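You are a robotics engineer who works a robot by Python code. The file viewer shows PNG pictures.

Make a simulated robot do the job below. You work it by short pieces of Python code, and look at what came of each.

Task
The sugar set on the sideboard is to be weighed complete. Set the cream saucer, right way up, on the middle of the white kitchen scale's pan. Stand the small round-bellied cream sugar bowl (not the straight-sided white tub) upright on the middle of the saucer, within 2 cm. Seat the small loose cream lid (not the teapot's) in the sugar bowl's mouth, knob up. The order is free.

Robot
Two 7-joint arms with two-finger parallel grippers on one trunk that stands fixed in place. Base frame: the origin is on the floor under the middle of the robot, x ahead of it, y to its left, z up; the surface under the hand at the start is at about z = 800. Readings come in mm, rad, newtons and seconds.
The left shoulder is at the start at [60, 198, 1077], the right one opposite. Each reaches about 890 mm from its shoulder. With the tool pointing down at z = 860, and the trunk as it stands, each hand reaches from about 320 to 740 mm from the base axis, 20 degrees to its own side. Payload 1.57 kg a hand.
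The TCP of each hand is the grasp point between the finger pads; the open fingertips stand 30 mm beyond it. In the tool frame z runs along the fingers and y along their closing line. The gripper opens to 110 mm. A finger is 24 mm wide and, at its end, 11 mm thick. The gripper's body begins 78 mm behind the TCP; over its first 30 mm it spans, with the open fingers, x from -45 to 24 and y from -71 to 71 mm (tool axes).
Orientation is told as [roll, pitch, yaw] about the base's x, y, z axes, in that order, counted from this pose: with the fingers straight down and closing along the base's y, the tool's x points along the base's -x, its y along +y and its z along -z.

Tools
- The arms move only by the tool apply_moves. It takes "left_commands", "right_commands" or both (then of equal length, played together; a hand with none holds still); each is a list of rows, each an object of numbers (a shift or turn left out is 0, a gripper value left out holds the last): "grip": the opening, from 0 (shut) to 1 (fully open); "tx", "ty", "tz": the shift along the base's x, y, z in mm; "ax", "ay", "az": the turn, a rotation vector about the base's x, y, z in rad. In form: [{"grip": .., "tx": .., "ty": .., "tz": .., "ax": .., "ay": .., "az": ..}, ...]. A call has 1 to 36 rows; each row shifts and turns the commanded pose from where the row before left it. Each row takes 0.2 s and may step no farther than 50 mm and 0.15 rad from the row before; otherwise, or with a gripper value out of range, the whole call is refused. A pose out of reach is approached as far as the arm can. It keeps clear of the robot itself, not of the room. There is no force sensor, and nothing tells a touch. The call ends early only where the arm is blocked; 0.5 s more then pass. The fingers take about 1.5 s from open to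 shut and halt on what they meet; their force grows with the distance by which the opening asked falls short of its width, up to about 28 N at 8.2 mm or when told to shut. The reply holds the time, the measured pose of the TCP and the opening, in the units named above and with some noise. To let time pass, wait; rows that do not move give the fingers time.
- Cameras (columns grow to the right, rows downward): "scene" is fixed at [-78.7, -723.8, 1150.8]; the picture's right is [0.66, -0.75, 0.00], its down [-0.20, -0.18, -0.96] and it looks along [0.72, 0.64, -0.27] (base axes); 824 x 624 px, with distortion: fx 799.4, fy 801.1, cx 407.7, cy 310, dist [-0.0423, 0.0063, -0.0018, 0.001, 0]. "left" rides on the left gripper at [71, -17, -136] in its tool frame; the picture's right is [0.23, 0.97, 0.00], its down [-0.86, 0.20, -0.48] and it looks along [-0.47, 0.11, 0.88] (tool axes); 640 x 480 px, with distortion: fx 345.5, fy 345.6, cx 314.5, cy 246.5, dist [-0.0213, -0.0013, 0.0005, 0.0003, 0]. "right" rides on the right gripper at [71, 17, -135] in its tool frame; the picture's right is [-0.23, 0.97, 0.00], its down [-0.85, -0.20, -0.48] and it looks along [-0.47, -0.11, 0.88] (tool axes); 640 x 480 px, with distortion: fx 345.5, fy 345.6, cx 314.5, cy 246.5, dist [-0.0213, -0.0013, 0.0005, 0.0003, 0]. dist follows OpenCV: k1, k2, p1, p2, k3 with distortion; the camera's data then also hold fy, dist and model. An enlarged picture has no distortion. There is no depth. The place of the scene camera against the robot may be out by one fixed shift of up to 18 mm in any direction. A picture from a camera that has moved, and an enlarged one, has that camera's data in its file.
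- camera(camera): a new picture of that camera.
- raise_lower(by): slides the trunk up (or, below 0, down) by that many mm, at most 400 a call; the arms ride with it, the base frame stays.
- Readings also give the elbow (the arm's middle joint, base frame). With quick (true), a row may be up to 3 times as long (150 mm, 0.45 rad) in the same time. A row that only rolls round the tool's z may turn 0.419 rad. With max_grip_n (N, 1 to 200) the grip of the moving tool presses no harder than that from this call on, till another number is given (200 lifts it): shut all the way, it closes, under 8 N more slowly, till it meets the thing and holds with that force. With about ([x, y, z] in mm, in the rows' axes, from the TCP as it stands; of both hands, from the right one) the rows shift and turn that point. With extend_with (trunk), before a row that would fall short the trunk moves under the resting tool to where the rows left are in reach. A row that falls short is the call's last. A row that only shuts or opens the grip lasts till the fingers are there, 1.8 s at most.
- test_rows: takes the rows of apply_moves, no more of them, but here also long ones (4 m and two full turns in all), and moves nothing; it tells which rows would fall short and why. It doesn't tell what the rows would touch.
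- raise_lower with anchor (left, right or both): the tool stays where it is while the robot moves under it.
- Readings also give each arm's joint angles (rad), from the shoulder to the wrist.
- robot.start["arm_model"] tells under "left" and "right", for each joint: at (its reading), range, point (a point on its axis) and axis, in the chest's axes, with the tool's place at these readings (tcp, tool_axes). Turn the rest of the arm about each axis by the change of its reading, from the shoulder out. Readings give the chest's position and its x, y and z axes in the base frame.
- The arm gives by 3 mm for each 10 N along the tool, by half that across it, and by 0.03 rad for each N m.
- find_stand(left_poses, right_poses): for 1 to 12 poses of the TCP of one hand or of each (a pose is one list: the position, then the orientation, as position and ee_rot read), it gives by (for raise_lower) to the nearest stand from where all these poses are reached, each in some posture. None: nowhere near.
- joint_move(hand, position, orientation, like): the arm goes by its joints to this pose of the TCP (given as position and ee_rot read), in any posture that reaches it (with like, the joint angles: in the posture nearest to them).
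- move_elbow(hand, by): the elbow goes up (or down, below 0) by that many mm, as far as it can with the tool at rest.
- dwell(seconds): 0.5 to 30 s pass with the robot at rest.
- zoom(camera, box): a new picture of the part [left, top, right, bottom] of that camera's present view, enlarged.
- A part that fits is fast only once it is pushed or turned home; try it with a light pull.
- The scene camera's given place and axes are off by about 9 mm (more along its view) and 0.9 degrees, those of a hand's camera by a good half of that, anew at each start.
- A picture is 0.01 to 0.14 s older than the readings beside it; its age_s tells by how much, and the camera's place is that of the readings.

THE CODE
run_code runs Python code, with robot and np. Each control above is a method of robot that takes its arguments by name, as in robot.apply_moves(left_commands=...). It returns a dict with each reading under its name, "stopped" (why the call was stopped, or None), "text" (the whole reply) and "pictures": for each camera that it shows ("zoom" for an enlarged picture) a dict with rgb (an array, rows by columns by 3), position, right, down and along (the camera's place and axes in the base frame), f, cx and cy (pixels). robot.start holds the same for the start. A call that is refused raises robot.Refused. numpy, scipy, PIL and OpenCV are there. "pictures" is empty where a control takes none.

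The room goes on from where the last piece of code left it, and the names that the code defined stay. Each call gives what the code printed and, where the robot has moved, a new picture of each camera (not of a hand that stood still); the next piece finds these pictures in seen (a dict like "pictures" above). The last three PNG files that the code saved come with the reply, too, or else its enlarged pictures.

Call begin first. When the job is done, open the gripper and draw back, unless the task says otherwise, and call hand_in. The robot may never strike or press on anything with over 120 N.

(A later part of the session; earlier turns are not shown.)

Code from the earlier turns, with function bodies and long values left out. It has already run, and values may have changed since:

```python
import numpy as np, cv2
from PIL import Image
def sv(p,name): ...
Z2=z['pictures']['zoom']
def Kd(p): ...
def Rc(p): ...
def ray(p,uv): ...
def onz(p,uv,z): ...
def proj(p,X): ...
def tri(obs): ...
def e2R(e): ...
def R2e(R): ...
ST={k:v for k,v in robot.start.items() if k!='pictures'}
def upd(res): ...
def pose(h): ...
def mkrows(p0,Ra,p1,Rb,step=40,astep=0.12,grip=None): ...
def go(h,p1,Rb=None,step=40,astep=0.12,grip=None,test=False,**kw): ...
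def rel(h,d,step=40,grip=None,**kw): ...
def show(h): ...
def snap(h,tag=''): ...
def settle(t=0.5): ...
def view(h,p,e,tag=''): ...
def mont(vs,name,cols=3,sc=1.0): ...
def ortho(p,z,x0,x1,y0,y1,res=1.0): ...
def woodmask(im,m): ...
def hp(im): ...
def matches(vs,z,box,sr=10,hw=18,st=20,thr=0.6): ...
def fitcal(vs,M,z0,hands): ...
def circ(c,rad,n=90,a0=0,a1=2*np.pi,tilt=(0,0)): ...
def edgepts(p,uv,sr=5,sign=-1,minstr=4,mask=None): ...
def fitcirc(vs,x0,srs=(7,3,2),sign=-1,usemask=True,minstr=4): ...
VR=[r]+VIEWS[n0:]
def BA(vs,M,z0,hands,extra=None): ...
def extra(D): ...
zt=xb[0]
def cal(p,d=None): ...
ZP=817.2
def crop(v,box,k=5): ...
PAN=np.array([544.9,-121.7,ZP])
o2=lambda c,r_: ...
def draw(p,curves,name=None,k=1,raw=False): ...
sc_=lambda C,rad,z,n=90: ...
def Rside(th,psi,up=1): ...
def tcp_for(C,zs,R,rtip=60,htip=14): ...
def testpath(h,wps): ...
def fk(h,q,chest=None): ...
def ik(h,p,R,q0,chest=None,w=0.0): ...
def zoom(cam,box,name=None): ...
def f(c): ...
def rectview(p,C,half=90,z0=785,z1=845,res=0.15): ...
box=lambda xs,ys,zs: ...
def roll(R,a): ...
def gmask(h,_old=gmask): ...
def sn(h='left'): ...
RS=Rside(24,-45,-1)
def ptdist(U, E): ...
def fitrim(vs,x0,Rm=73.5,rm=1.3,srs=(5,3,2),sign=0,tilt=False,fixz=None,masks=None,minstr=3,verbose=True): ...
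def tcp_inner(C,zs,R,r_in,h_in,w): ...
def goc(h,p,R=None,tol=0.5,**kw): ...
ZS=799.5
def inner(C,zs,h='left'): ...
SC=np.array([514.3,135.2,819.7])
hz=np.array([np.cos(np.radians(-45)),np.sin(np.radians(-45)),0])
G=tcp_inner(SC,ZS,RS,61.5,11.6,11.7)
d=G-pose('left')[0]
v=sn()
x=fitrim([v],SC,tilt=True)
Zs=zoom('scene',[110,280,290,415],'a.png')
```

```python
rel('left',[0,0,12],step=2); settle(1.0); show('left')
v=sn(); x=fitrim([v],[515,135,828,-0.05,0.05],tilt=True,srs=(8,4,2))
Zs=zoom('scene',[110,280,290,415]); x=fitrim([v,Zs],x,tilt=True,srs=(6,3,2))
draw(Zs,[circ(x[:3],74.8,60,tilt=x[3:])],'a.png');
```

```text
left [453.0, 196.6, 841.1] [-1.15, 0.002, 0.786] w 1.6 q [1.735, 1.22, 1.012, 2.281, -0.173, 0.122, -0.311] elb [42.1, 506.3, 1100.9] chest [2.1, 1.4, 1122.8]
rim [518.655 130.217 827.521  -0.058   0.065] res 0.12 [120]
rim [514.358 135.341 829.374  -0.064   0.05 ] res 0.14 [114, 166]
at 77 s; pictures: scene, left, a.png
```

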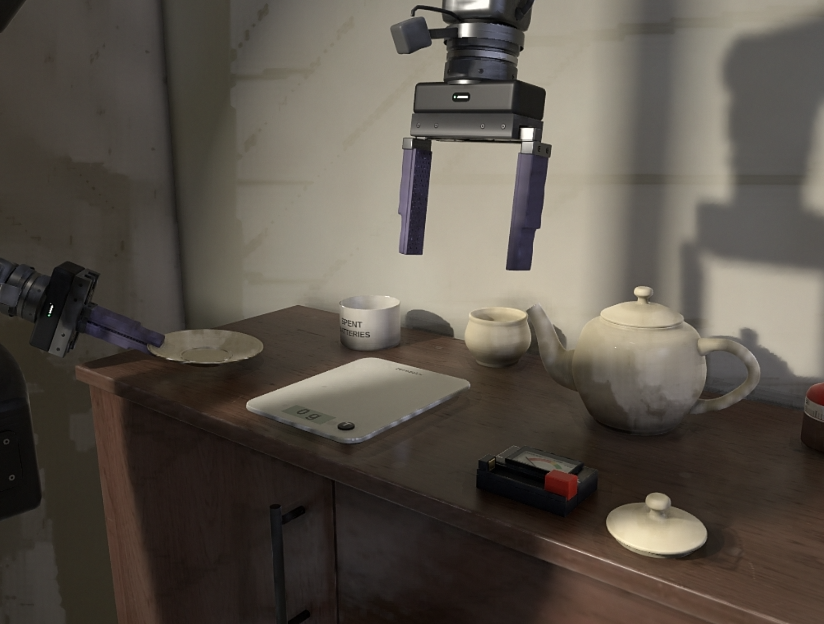

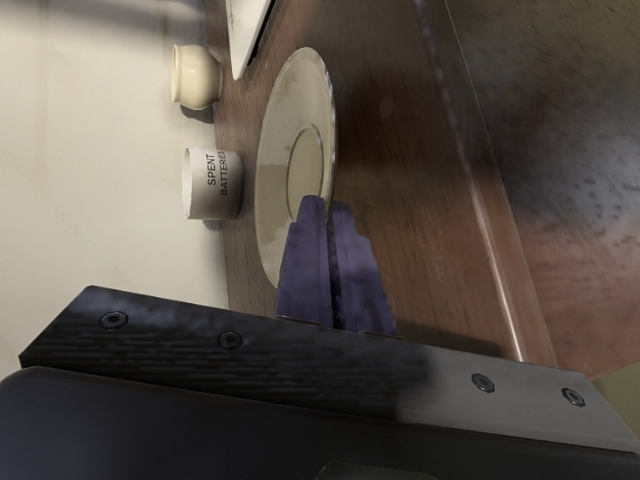

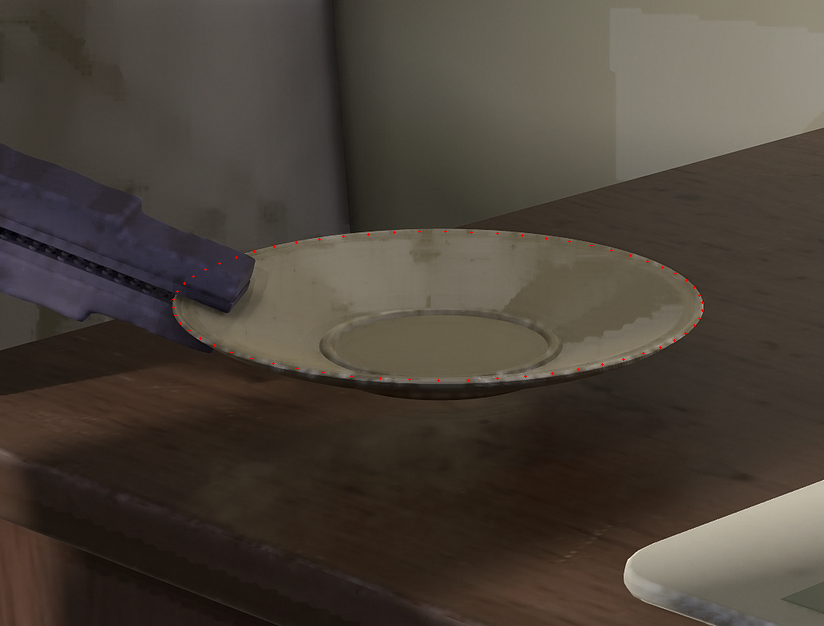

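```python
rel('left',[0,0,38],step=5); settle(); show('left')
v=sn(); x=fitrim([v],x+[0,0,38,0,0],tilt=True,srs=(8,4,2))
go('right',[540,-160,1040],[0,0,0.2]); settle(); show('right')
v=sn(); x=fitrim([v],x,tilt=True,srs=(4,2))
p0,Ra=pose('left')
OFF=np.array([514.4,135.3])-np.array([453.0,196.6])
tgt=np.r_[PAN[:2]-OFF,p0[2]]
print(tgt,go('left',tgt,test=True)['text'])
```

```text
left [453.0, 196.6, 881.0] [-1.15, 0.002, 0.786] w 1.8 q [1.758, 1.122, 1.1, 2.349, -0.12, 0.122, -0.253] elb [40.0, 506.4, 1136.9] chest [2.1, 1.4, 1122.8]
rim [516.994 134.439 867.923  -0.064   0.061] res 0.26 [112]
right [538.2, -158.8, 1038.1] [-0.004, -0.005, 0.197] w 110.2 q [-0.122, 0.468, 0.089, 1.581, -0.417, 1.194, 0.18] elb [230.4, -263.2, 1374.3] chest [2.2, 1.8, 1122.8]
rim [517.239 134.445 867.729  -0.064   0.061] res 0.27 [109]
[483.5 -60.4 880.9] every row is in reach
at 82 s; pictures: scene, right, left
```

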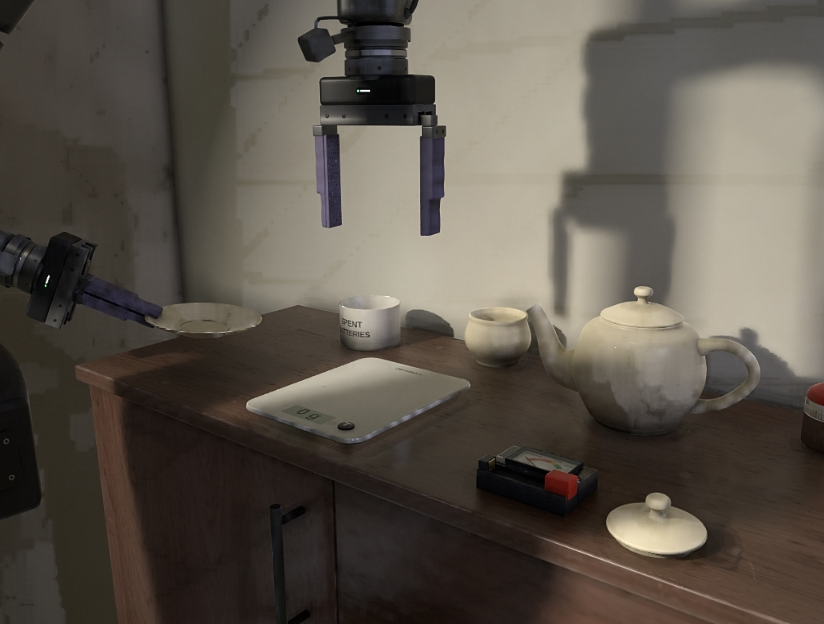

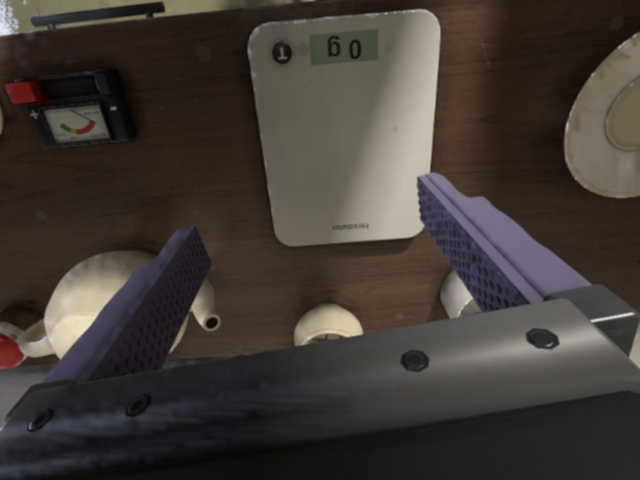

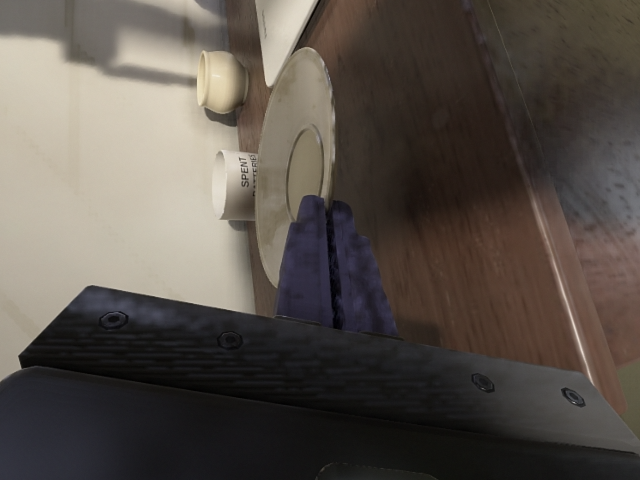

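```python
def smooth(h,d,n,rv=(0,0,0),**kw):
    t=np.linspace(0,1,n+1); s_=np.diff(t*t*(3-2*t)); d=np.array(d,float); rv=np.array(rv,float)
    rows=[dict(zip(['tx','ty','tz','ax','ay','az'],map(float,np.r_[d*k,rv*k]))) for k in s_]
    res=upd(robot.apply_moves(**{h+'_commands':rows},**kw))
    if res.get('stopped'): print(res['text'])
    return res
smooth('left',tgt-pose('left')[0],22); settle(); show('left')
v=sn(); vr=sn('right'); Zs=zoom('scene',[240,310,480,460])
x=np.r_[PAN[:2],869,-0.064,0.055]
x=fitrim([v,vr,Zs],x,tilt=True,srs=(6,3,2))
fitrim([vr],x,tilt=True,srs=(3,2))
draw(Zs,[circ(x[:3],74.8,60,tilt=x[3:])],'a.png');
```

```text
left [482.0, -59.8, 881.4] [-1.15, 0.0, 0.786] w 1.8 q [0.93, 1.449, 0.925, 2.346, 0.003, -0.712, -0.206] elb [266.7, 418.2, 1059.3] chest [1.4, -0.5, 1122.0]
rim [ 544.716 -121.927  867.943   -0.065    0.054] res 0.31 [112, 128, 157]
rim [ 544.973 -122.124  866.375   -0.056    0.053] res 0.21 [134]
at 87 s; pictures: scene, left, a.png
```

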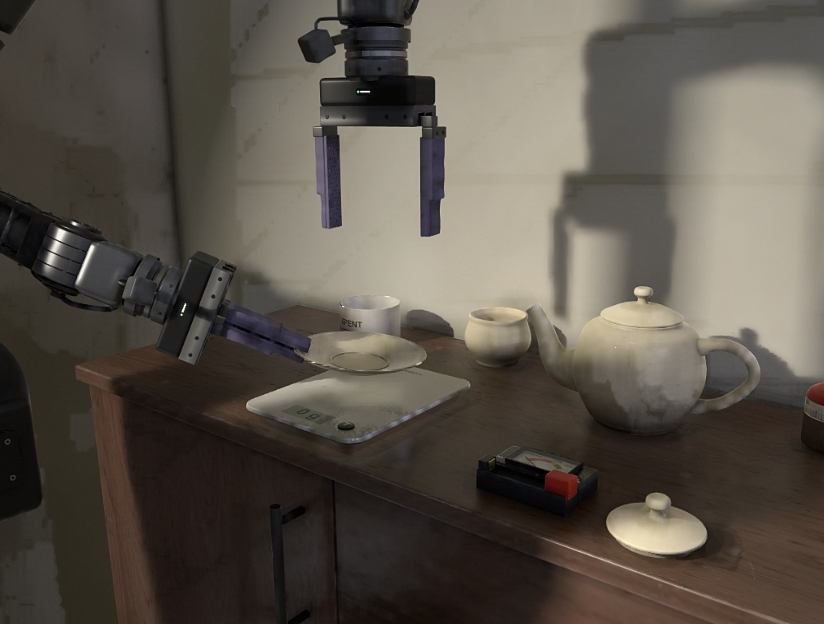

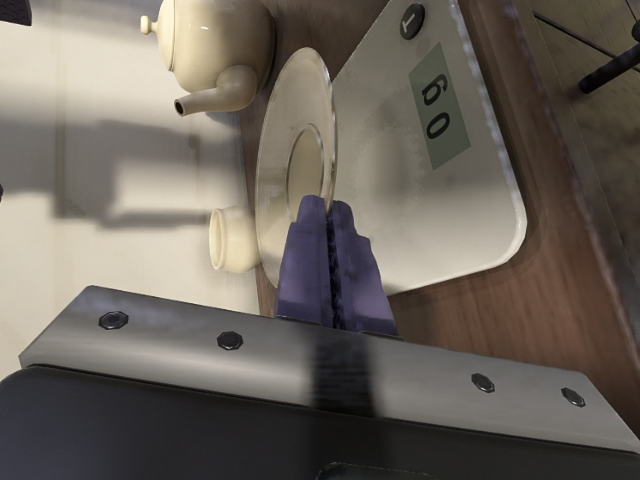

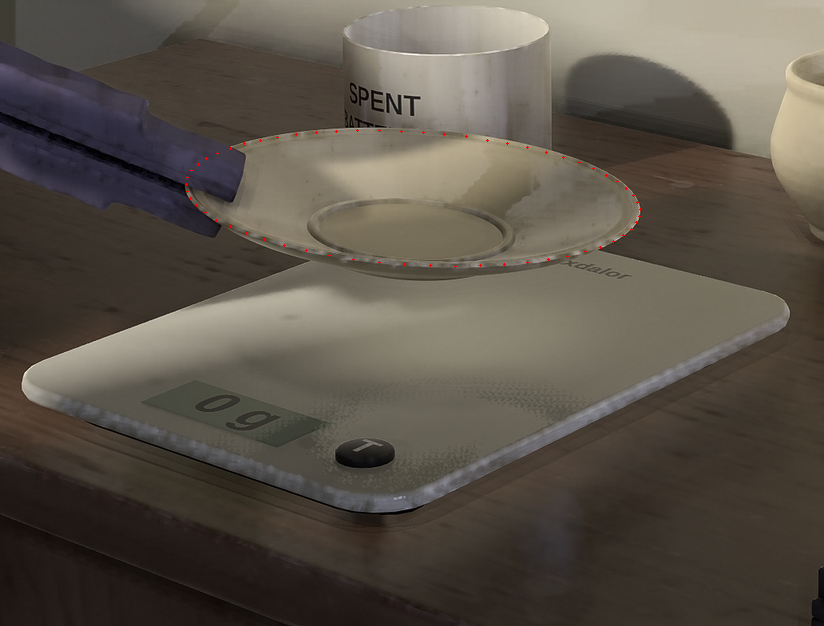

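```python
smooth('left',[1,-1,-25],12); settle(); show('left')
ims=[]
def disp():
    p=zoom('right',[295,15,395,90]); return p['rgb'][::-1,::-1][::2,::2].copy()
for k in range(3):
    rel('left',[0,0,-2],step=1); settle(); print(ST['left_position']); ims.append(disp())
Image.fromarray(np.hstack(ims)).save('b.png')
v=sn(); vr=sn('right'); Zs=zoom('scene',[240,310,480,460])
x=fitrim([v,vr,Zs],np.r_[PAN[:2],839,-0.04,0.04],tilt=True,srs=(5,3,2))
draw(Zs,[circ(x[:3],74.8,60,tilt=x[3:])],'a.png');
```

```text
left [484.1, -61.0, 855.5] [-1.15, 0.002, 0.786] w 1.8 q [0.941, 1.51, 0.874, 2.297, -0.073, -0.693, -0.204] elb [266.2, 417.1, 1034.4] chest [1.4, -0.5, 1122.0]
[485.0, -61.6, 853.3]
[484.7, -61.9, 851.4]
[484.0, -60.0, 850.1]
rim [ 545.638 -123.429  838.565   -0.042    0.033] res 0.22 [113, 157, 157]
at 93 s; pictures: scene, left, b.png, a.png
```

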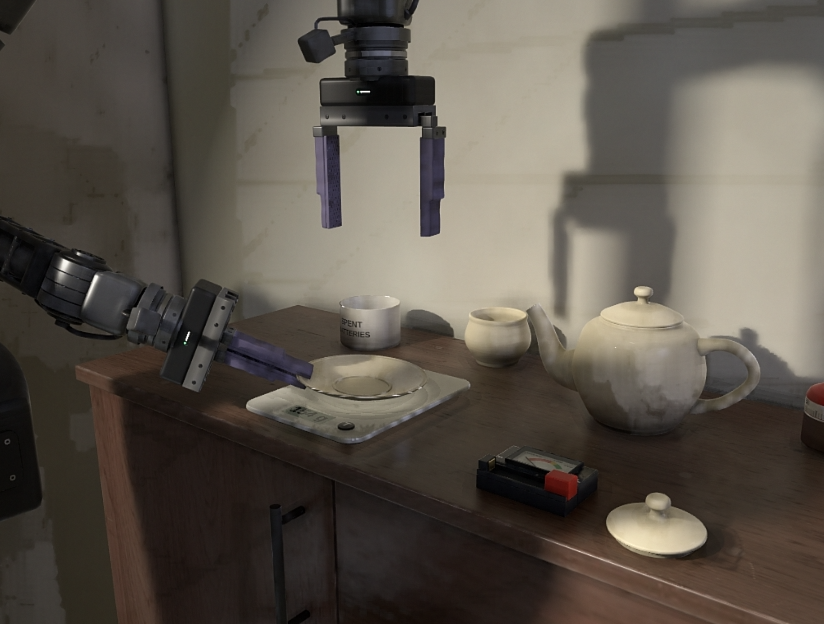

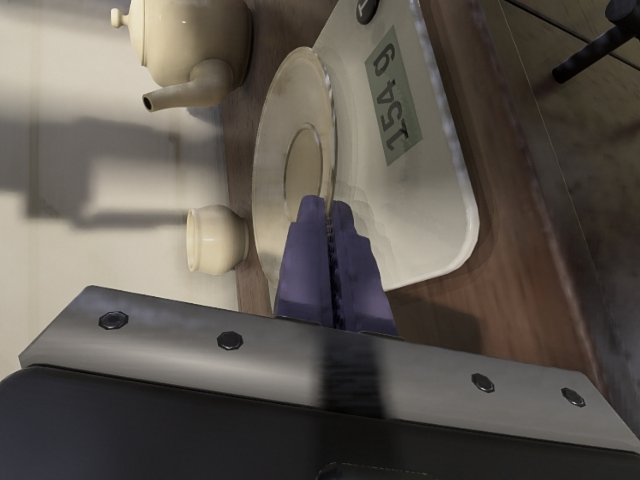

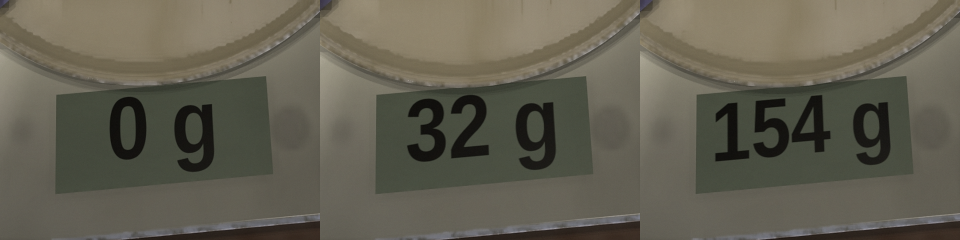

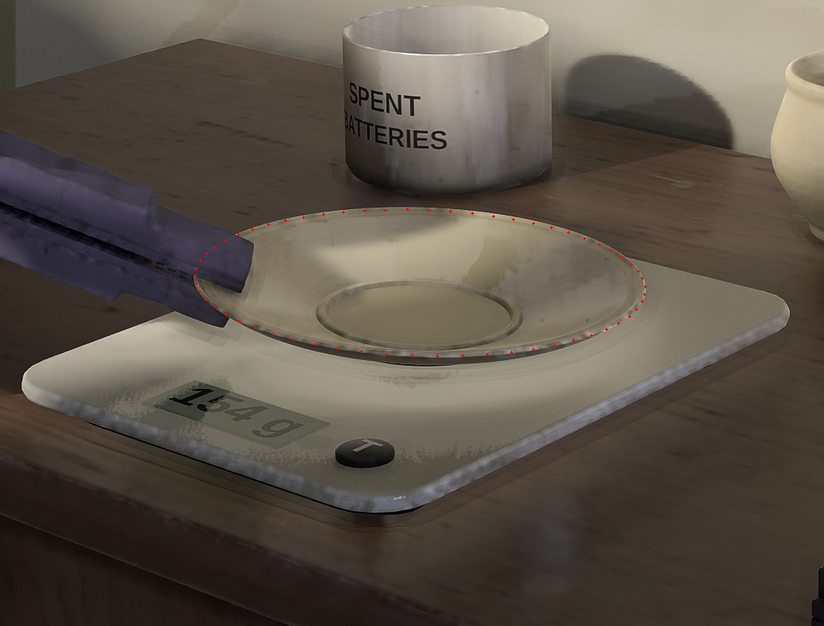

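```python
rel('left',[0,0,-1.2],step=0.6); settle(); show('left')
upd(robot.apply_moves(left_commands=[{'grip':5/110}]*3+[{'grip':8.5/110}]*3+[{'grip':12.5/110}]*3)); settle(); show('left')
v=sn(); vr=sn('right'); Zs=zoom('scene',[240,310,480,460])
x=fitrim([v,vr,Zs],np.r_[PAN[:2],838,0,0],tilt=True,srs=(5,3,2)); inner(x,ZP)
draw(Zs,[circ(x[:3],74.8,60,tilt=x[3:])],'a.png');
Zh=zoom('left',[270,150,390,240],'b.png')
```

```text
left [484.9, -61.1, 848.9] [-1.153, 0.0, 0.785] w 1.5 q [0.949, 1.531, 0.86, 2.283, -0.103, -0.686, -0.202] elb [263.7, 416.2, 1031.5] chest [1.2, -0.4, 1122.0]
left [485.1, -61.4, 848.7] [-1.149, 0.0, 0.786] w 12.8 q [0.946, 1.529, 0.86, 2.283, -0.099, -0.689, -0.204] elb [262.6, 414.8, 1034.6] chest [1.2, -0.5, 1122.0]
rim [ 545.781 -123.582  837.152   -0.001   -0.007] res 0.23 [116, 159, 160]
lower inner corner r 62.1 lat -1.1 h 13.4 ; outer h 3.3
at 97 s; pictures: scene, left, a.png, b.png
```

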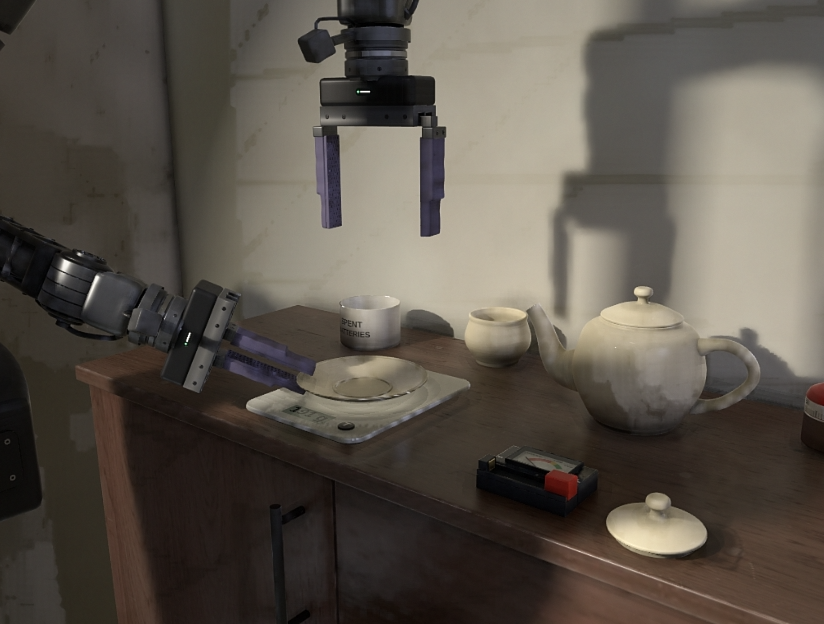

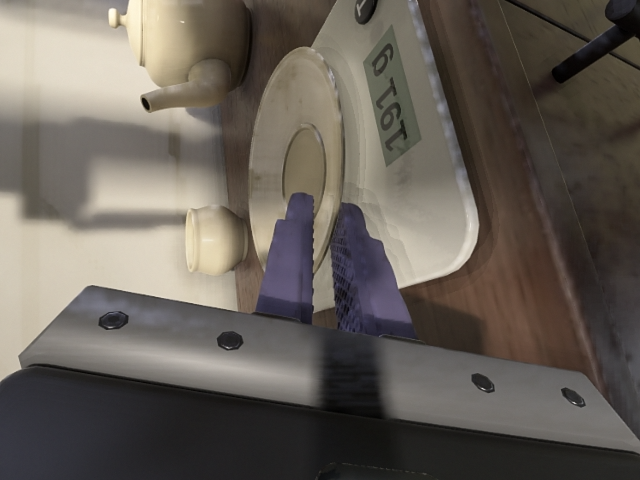

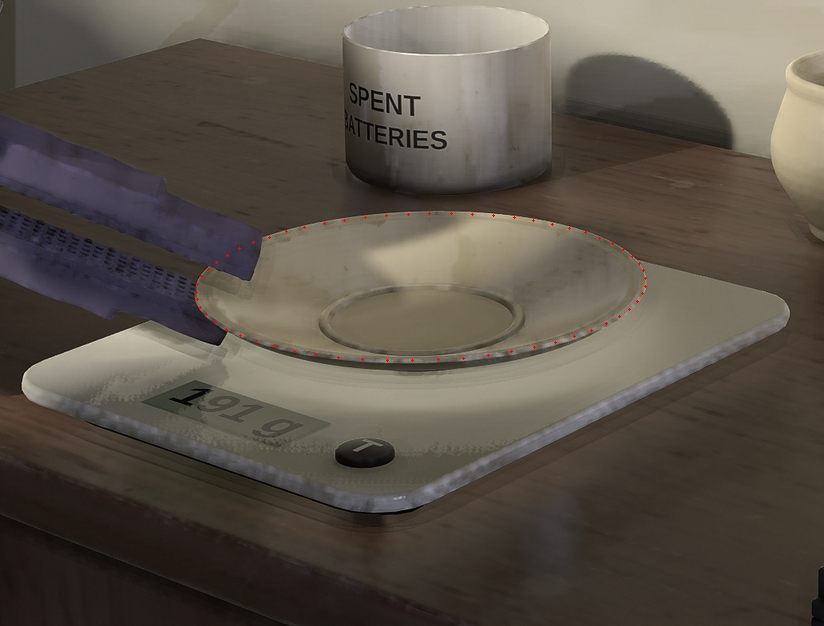

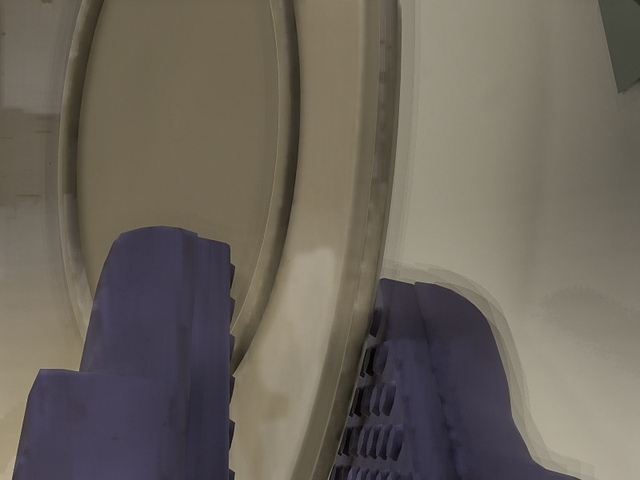

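```python
rel('left',-hz*7+[0,0,1.2],step=2)
rel('left',-RS[:,2]*30,step=5); settle(); show('left')
tp=np.array([440,75,905.]); Rp=Rside(24,-48,-1)
print(go('left',tp,Rp,test=True)['text'])
go('left',pose('left')[0]+[-5,25,25],step=15)
go('left',tp,Rp,step=25); settle(); show('left')
v=sn(); vr=sn('right'); Zs=zoom('scene',[240,310,480,460])
SAUC=fitrim([v,vr,Zs],np.r_[PAN[:2],838,0,0],tilt=True,srs=(5,3,2)); fitrim([vr],SAUC[:3],fixz=837.0)
Image.fromarray(disp()).save('b.png')
```

```text
left [460.4, -36.9, 860.0] [-1.149, 0.0, 0.786] w 12.8 q [1.051, 1.473, 0.857, 2.398, -0.113, -0.688, -0.22] elb [239.1, 440.1, 1040.8] chest [1.9, -0.6, 1124.1]
every row is in reach
left [439.8, 75.1, 905.1] [-1.155, 0.0, 0.738] w 12.8 q [1.457, 1.131, 1.021, 2.536, -0.112, -0.267, -0.164] elb [123.4, 499.3, 1136.9] chest [1.6, -0.2, 1124.1]
rim [ 544.547 -124.282  837.792   -0.003   -0.004] res 0.38 [136, 166, 175]
rim [ 544.52  -124.049  837.      -0.      -0.   ] res 0.26 [168]
at 103 s; pictures: scene, left, b.png
```

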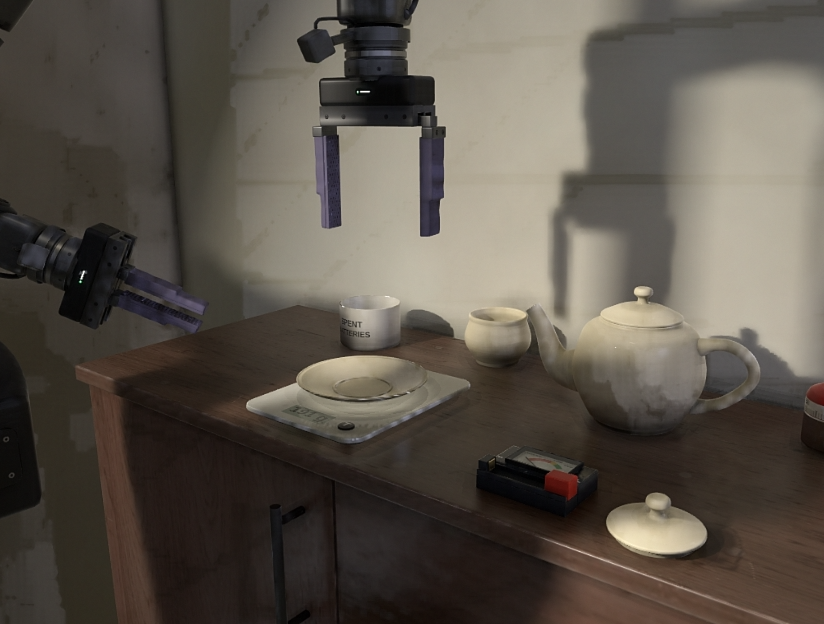

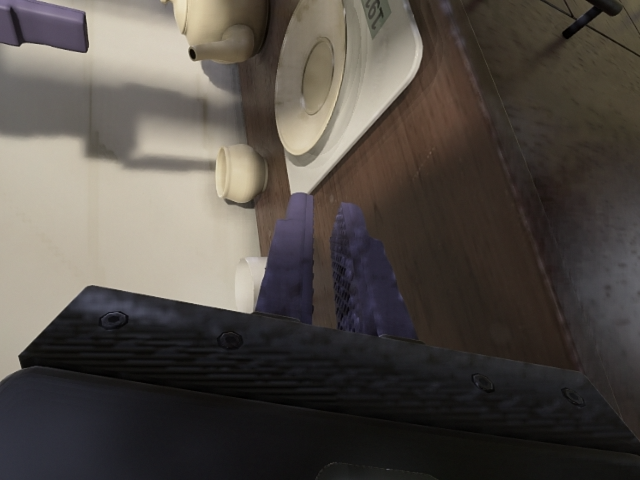

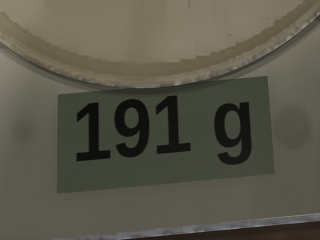

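```python
Zb=zoom('scene',[430,285,570,390]); Zbl=zoom('left',[185,132,295,215])
print('spout',tri([(cal(VR[2]),(154,250)),(cal(VR[3]),(148,210)),(cal(Z2),(577,193))]))
print('spout2',tri([(cal(vr),(212,323)),(cal(v),(192,53)),(cal(Z2),(577,193))]))
print('back edge',onz(cal(VR[2]),[(270,286),(378,262)],zt))
BW=np.array([783.5,-144,863])
a_=draw(Zb,[sc_(BW,38,862),sc_(BW,44,835),sc_(BW,28,799)]); b_=draw(Zbl,[sc_(BW,38,862),sc_(BW,44,835),sc_(BW,28,799)])
Image.fromarray(a_).save('a.png'); Image.fromarray(b_).save('b.png')
Image.fromarray(np.hstack([rectview(Zb,BW,60,785,885,0.2),rectview(Zbl,BW,60,785,885,0.2)])).save('c.png')
```

```text
spout (array([ 685.599, -257.946,  912.912]), [0.7, 0.5, 1.1])
spout2 (array([ 686.233, -257.442,  913.624]), [1.5, 1.1, 1.0])
back edge [[ 843.929 -221.854  798.916]
 [ 840.335  -81.504  798.916]]
at 103 s; pictures: a.png, b.png, c.png
```

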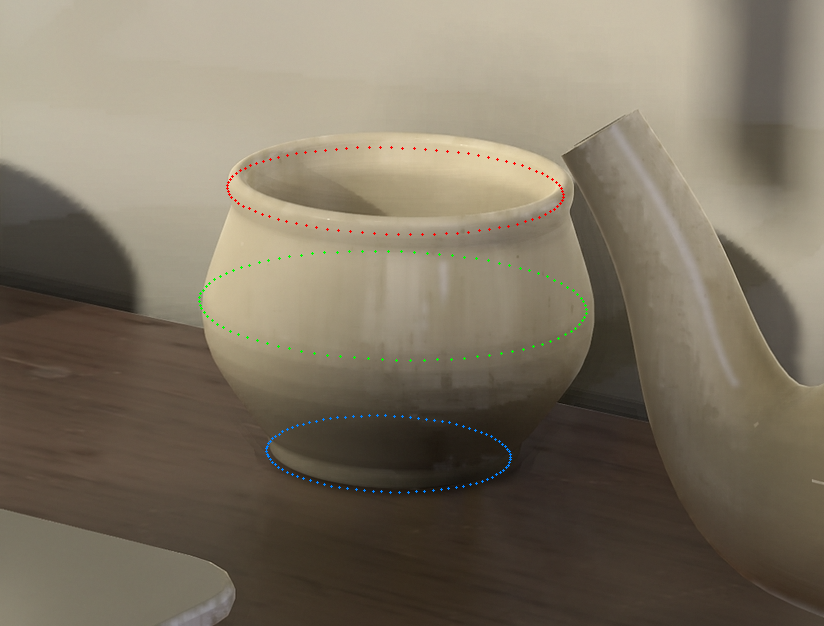

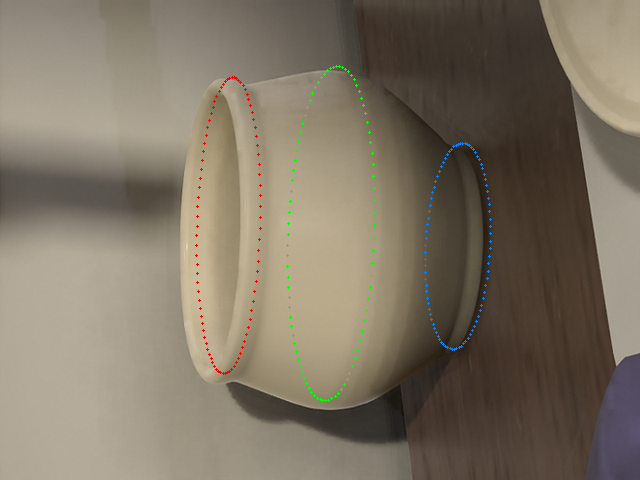

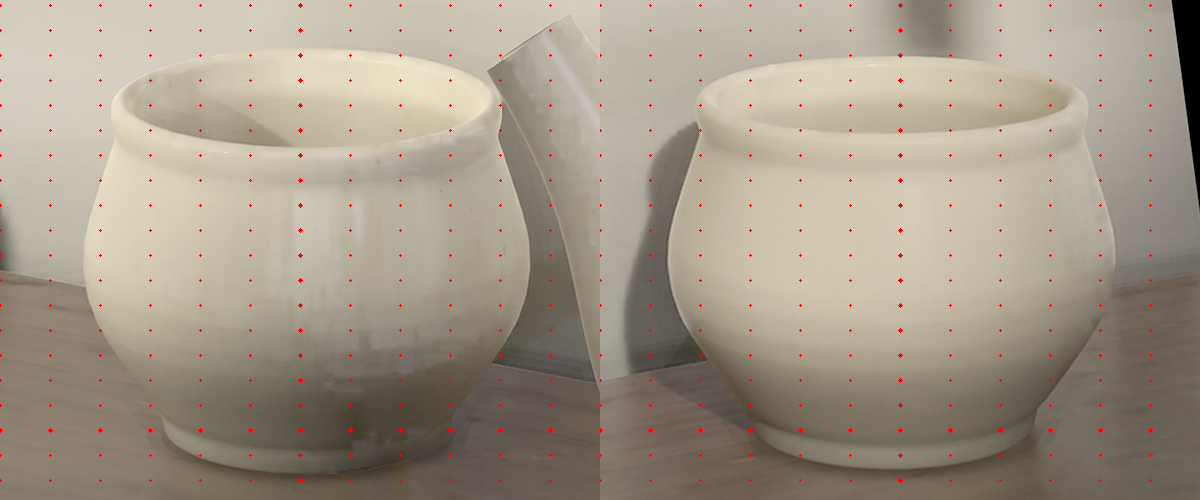

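```python
BW=np.array([786.2,-143.9,864.0])
RB=e2R([0,-np.radians(30),0]); zb=RB[:,2]; print(zb)
GB=np.array([BW[0],BW[1],834.5])-18*zb
PB=np.array([SAUC[0],SAUC[1],834.5+ZP+4-zt])-18*zb
print(GB,PB,testpath('right',[(GB-110*zb,RB),(GB,RB),(GB+[-10,0,70],RB),(PB+[0,0,50],RB),(PB,RB),(PB-100*zb,RB)]))
go('right',GB-110*zb+[-20,0,30],RB,step=30,astep=0.08); settle(); show('right'); vb1=sn('right')
go('right',GB-85*zb,RB,step=20); settle(); show('right'); vb2=sn('right')
draw(vb2,[sc_(BW,39.2,864),sc_(BW,34.7,865),sc_(BW,44.6,834)],'a.png',k=2);
```

```text
[ 0.5    0.    -0.866]
[ 777.2   -143.9    850.088] [ 535.547 -124.282  872.373] (8, 'every row is in reach')
right [703.4, -145.2, 977.9] [0.001, -0.521, 0.008] w 110.2 q [-0.194, 0.724, -0.086, 1.464, -0.634, 0.543, 0.522] elb [285.1, -230.4, 1333.3] chest [1.9, -0.1, 1124.1]
right [735.3, -143.0, 921.9] [-0.001, -0.521, 0.0] w 110.2 q [-0.155, 0.906, -0.093, 1.307, -0.627, 0.506, 0.511] elb [320.6, -217.6, 1286.9] chest [2.0, -0.1, 1124.1]
at 107 s; pictures: scene, right, a.png
```

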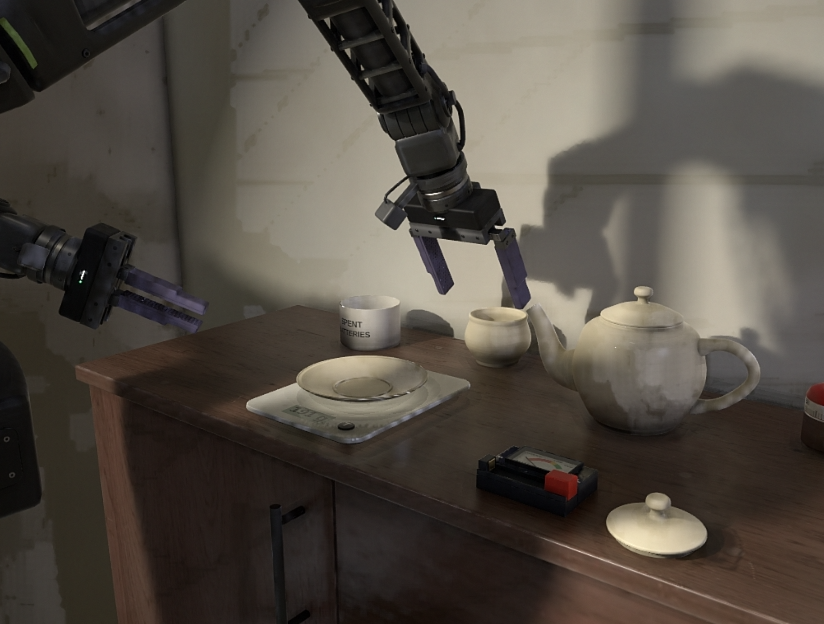

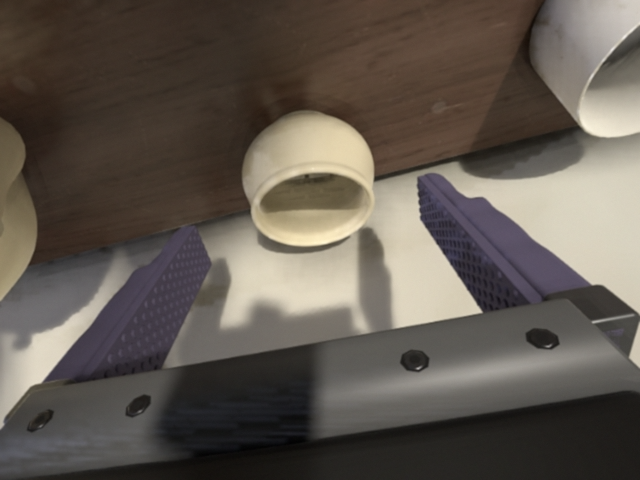

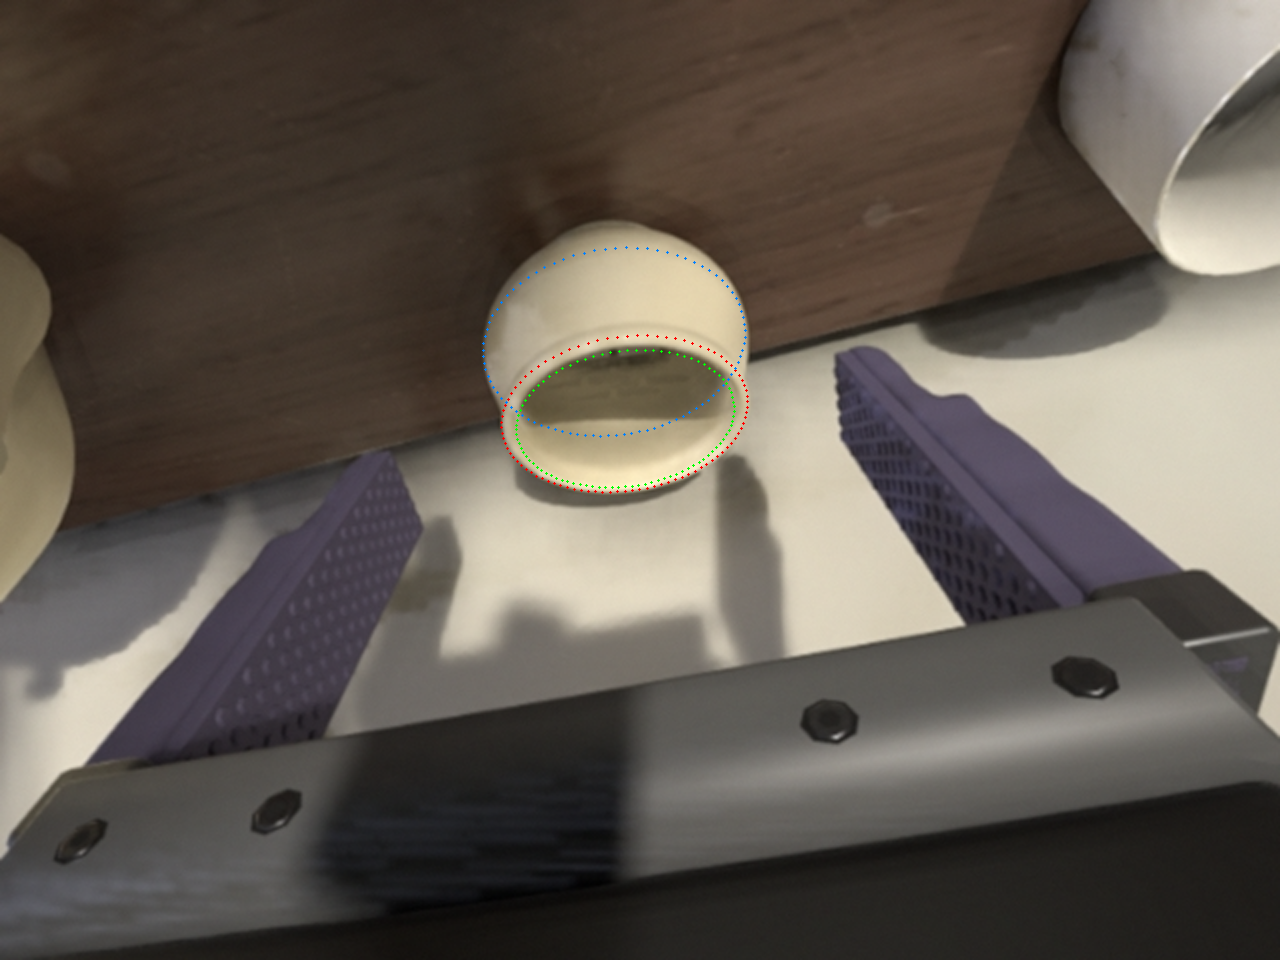

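```python
BW=np.array([785.8,-143.6,864.0]); GB=np.array([BW[0],BW[1],834.5])-18*zb
smooth('right',GB-20*zb-pose('right')[0],10); settle(); show('right')
smooth('right',GB-pose('right')[0],6); settle(); show('right'); print(GB)
vb3=sn('right')
a_=draw(vb3,[sc_(BW,39.2,864),sc_(BW,34.7,865),sc_(BW,44.6,834)],'a.png',k=2)
Zb=zoom('scene',[430,285,570,390],'b.png'); Zbl=zoom('left',[185,132,295,215],'c.png')
```

```text
right [767.5, -145.0, 867.0] [-0.001, -0.521, 0.0] w 110.2 q [-0.098, 1.105, -0.07, 1.089, -0.609, 0.504, 0.459] elb [347.8, -211.7, 1234.5] chest [2.2, -0.1, 1124.1]
right [775.5, -142.3, 851.7] [-0.001, -0.521, 0.0] w 110.2 q [-0.082, 1.171, -0.061, 1.011, -0.602, 0.513, 0.442] elb [356.0, -207.4, 1214.0] chest [2.2, -0.1, 1124.1]
[ 776.8   -143.6    850.088]
at 112 s; pictures: scene, right, a.png, b.png, c.png
```

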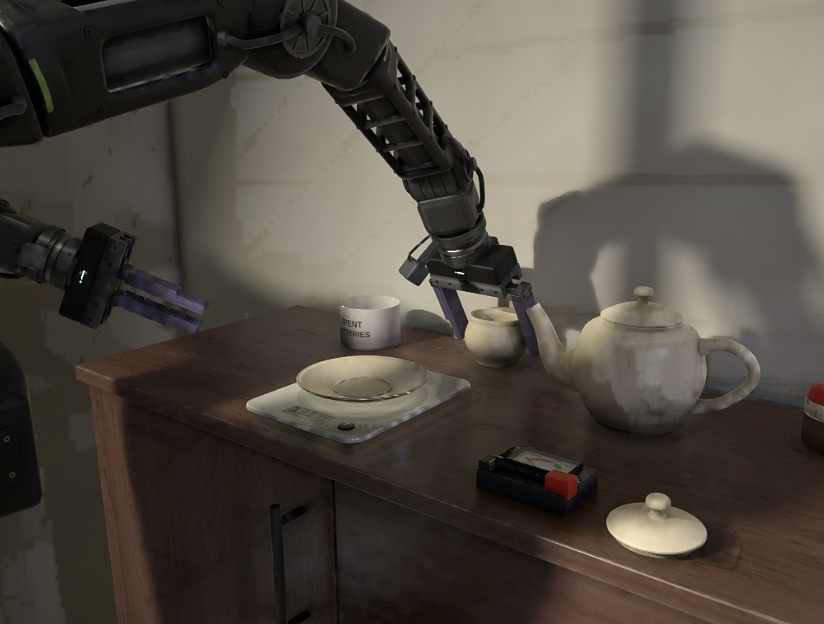

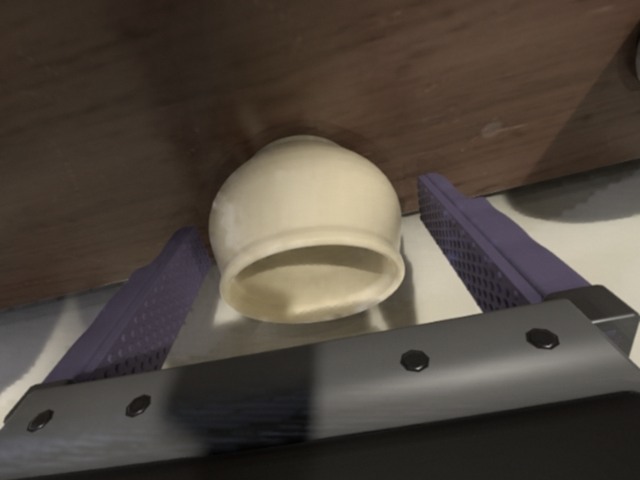

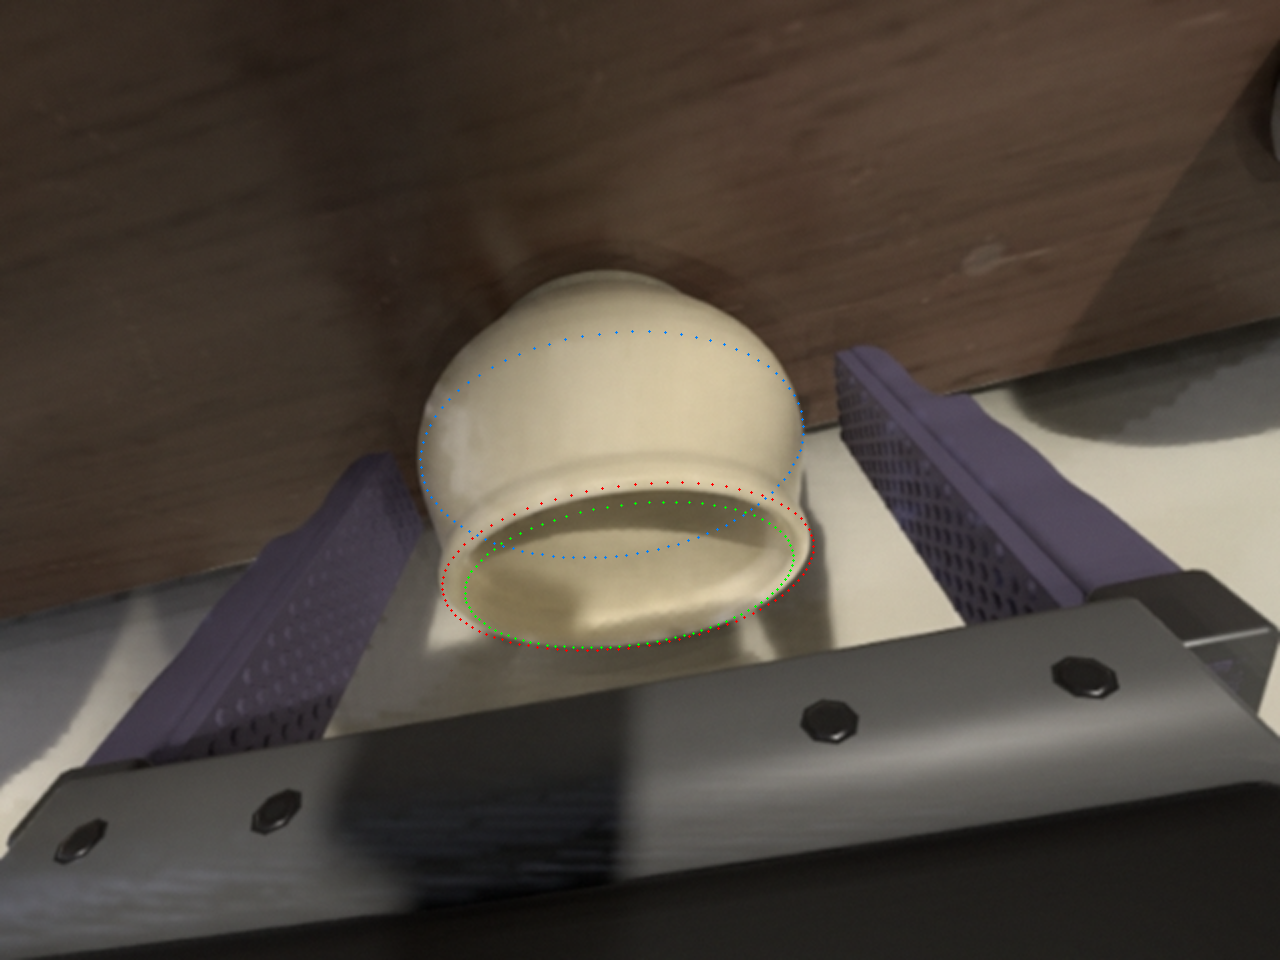

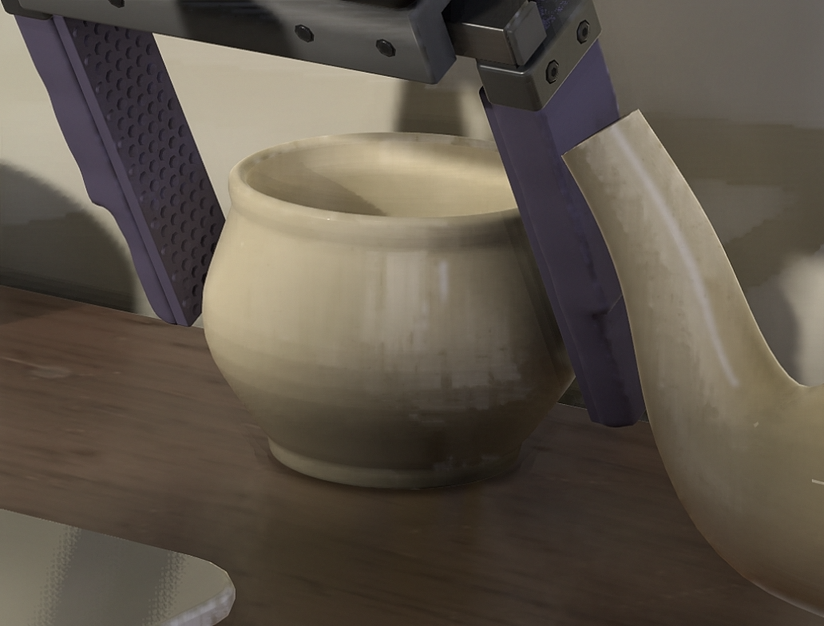

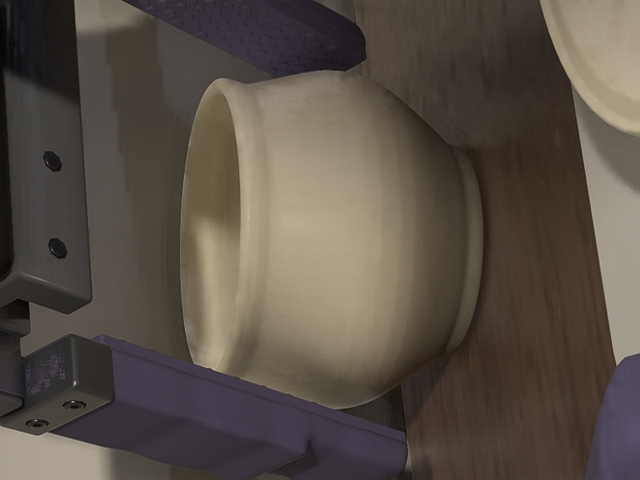

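```python
rel('right',[0.8,-1.7,-2.4],step=1.5); settle(); show('right')
upd(robot.apply_moves(right_commands=[{'grip':96/110}]*2+[{'grip':91/110}]*2+[{'grip':87/110}]*3))
upd(robot.apply_moves(right_commands=[{'grip':0}],max_grip_n=24)); settle(); show('right')
PG=pose('right')[0]; vb4=sn('right')
smooth('right',[0,0,12],8); settle(1.0); show('right')
vb5=sn('right')
Image.fromarray(np.hstack([crop(vb4,(180,110,440,340),3),crop(vb5,(180,110,440,340),3)])).save('a.png')
Zb=zoom('scene',[430,275,570,380],'b.png'); Zbl=zoom('left',[175,132,285,215],'c.png')
```

```text
right [777.0, -144.5, 849.0] [-0.001, -0.521, 0.0] w 110.2 q [-0.077, 1.18, -0.058, 0.998, -0.602, 0.515, 0.436] elb [356.6, -207.8, 1209.6] chest [2.2, -0.1, 1124.1]
right [777.2, -144.8, 849.2] [0.004, -0.523, -0.01] w 87.5 q [-0.079, 1.18, -0.061, 1.002, -0.6, 0.511, 0.445] elb [358.6, -208.3, 1211.0] chest [2.3, 0.1, 1123.6]
right [775.4, -145.5, 860.6] [0.005, -0.525, -0.008] w 87.5 q [-0.084, 1.154, -0.058, 1.016, -0.597, 0.524, 0.44] elb [355.1, -209.3, 1218.3] chest [2.5, 0.0, 1123.6]
at 120 s; pictures: scene, right, a.png, b.png, c.png
```

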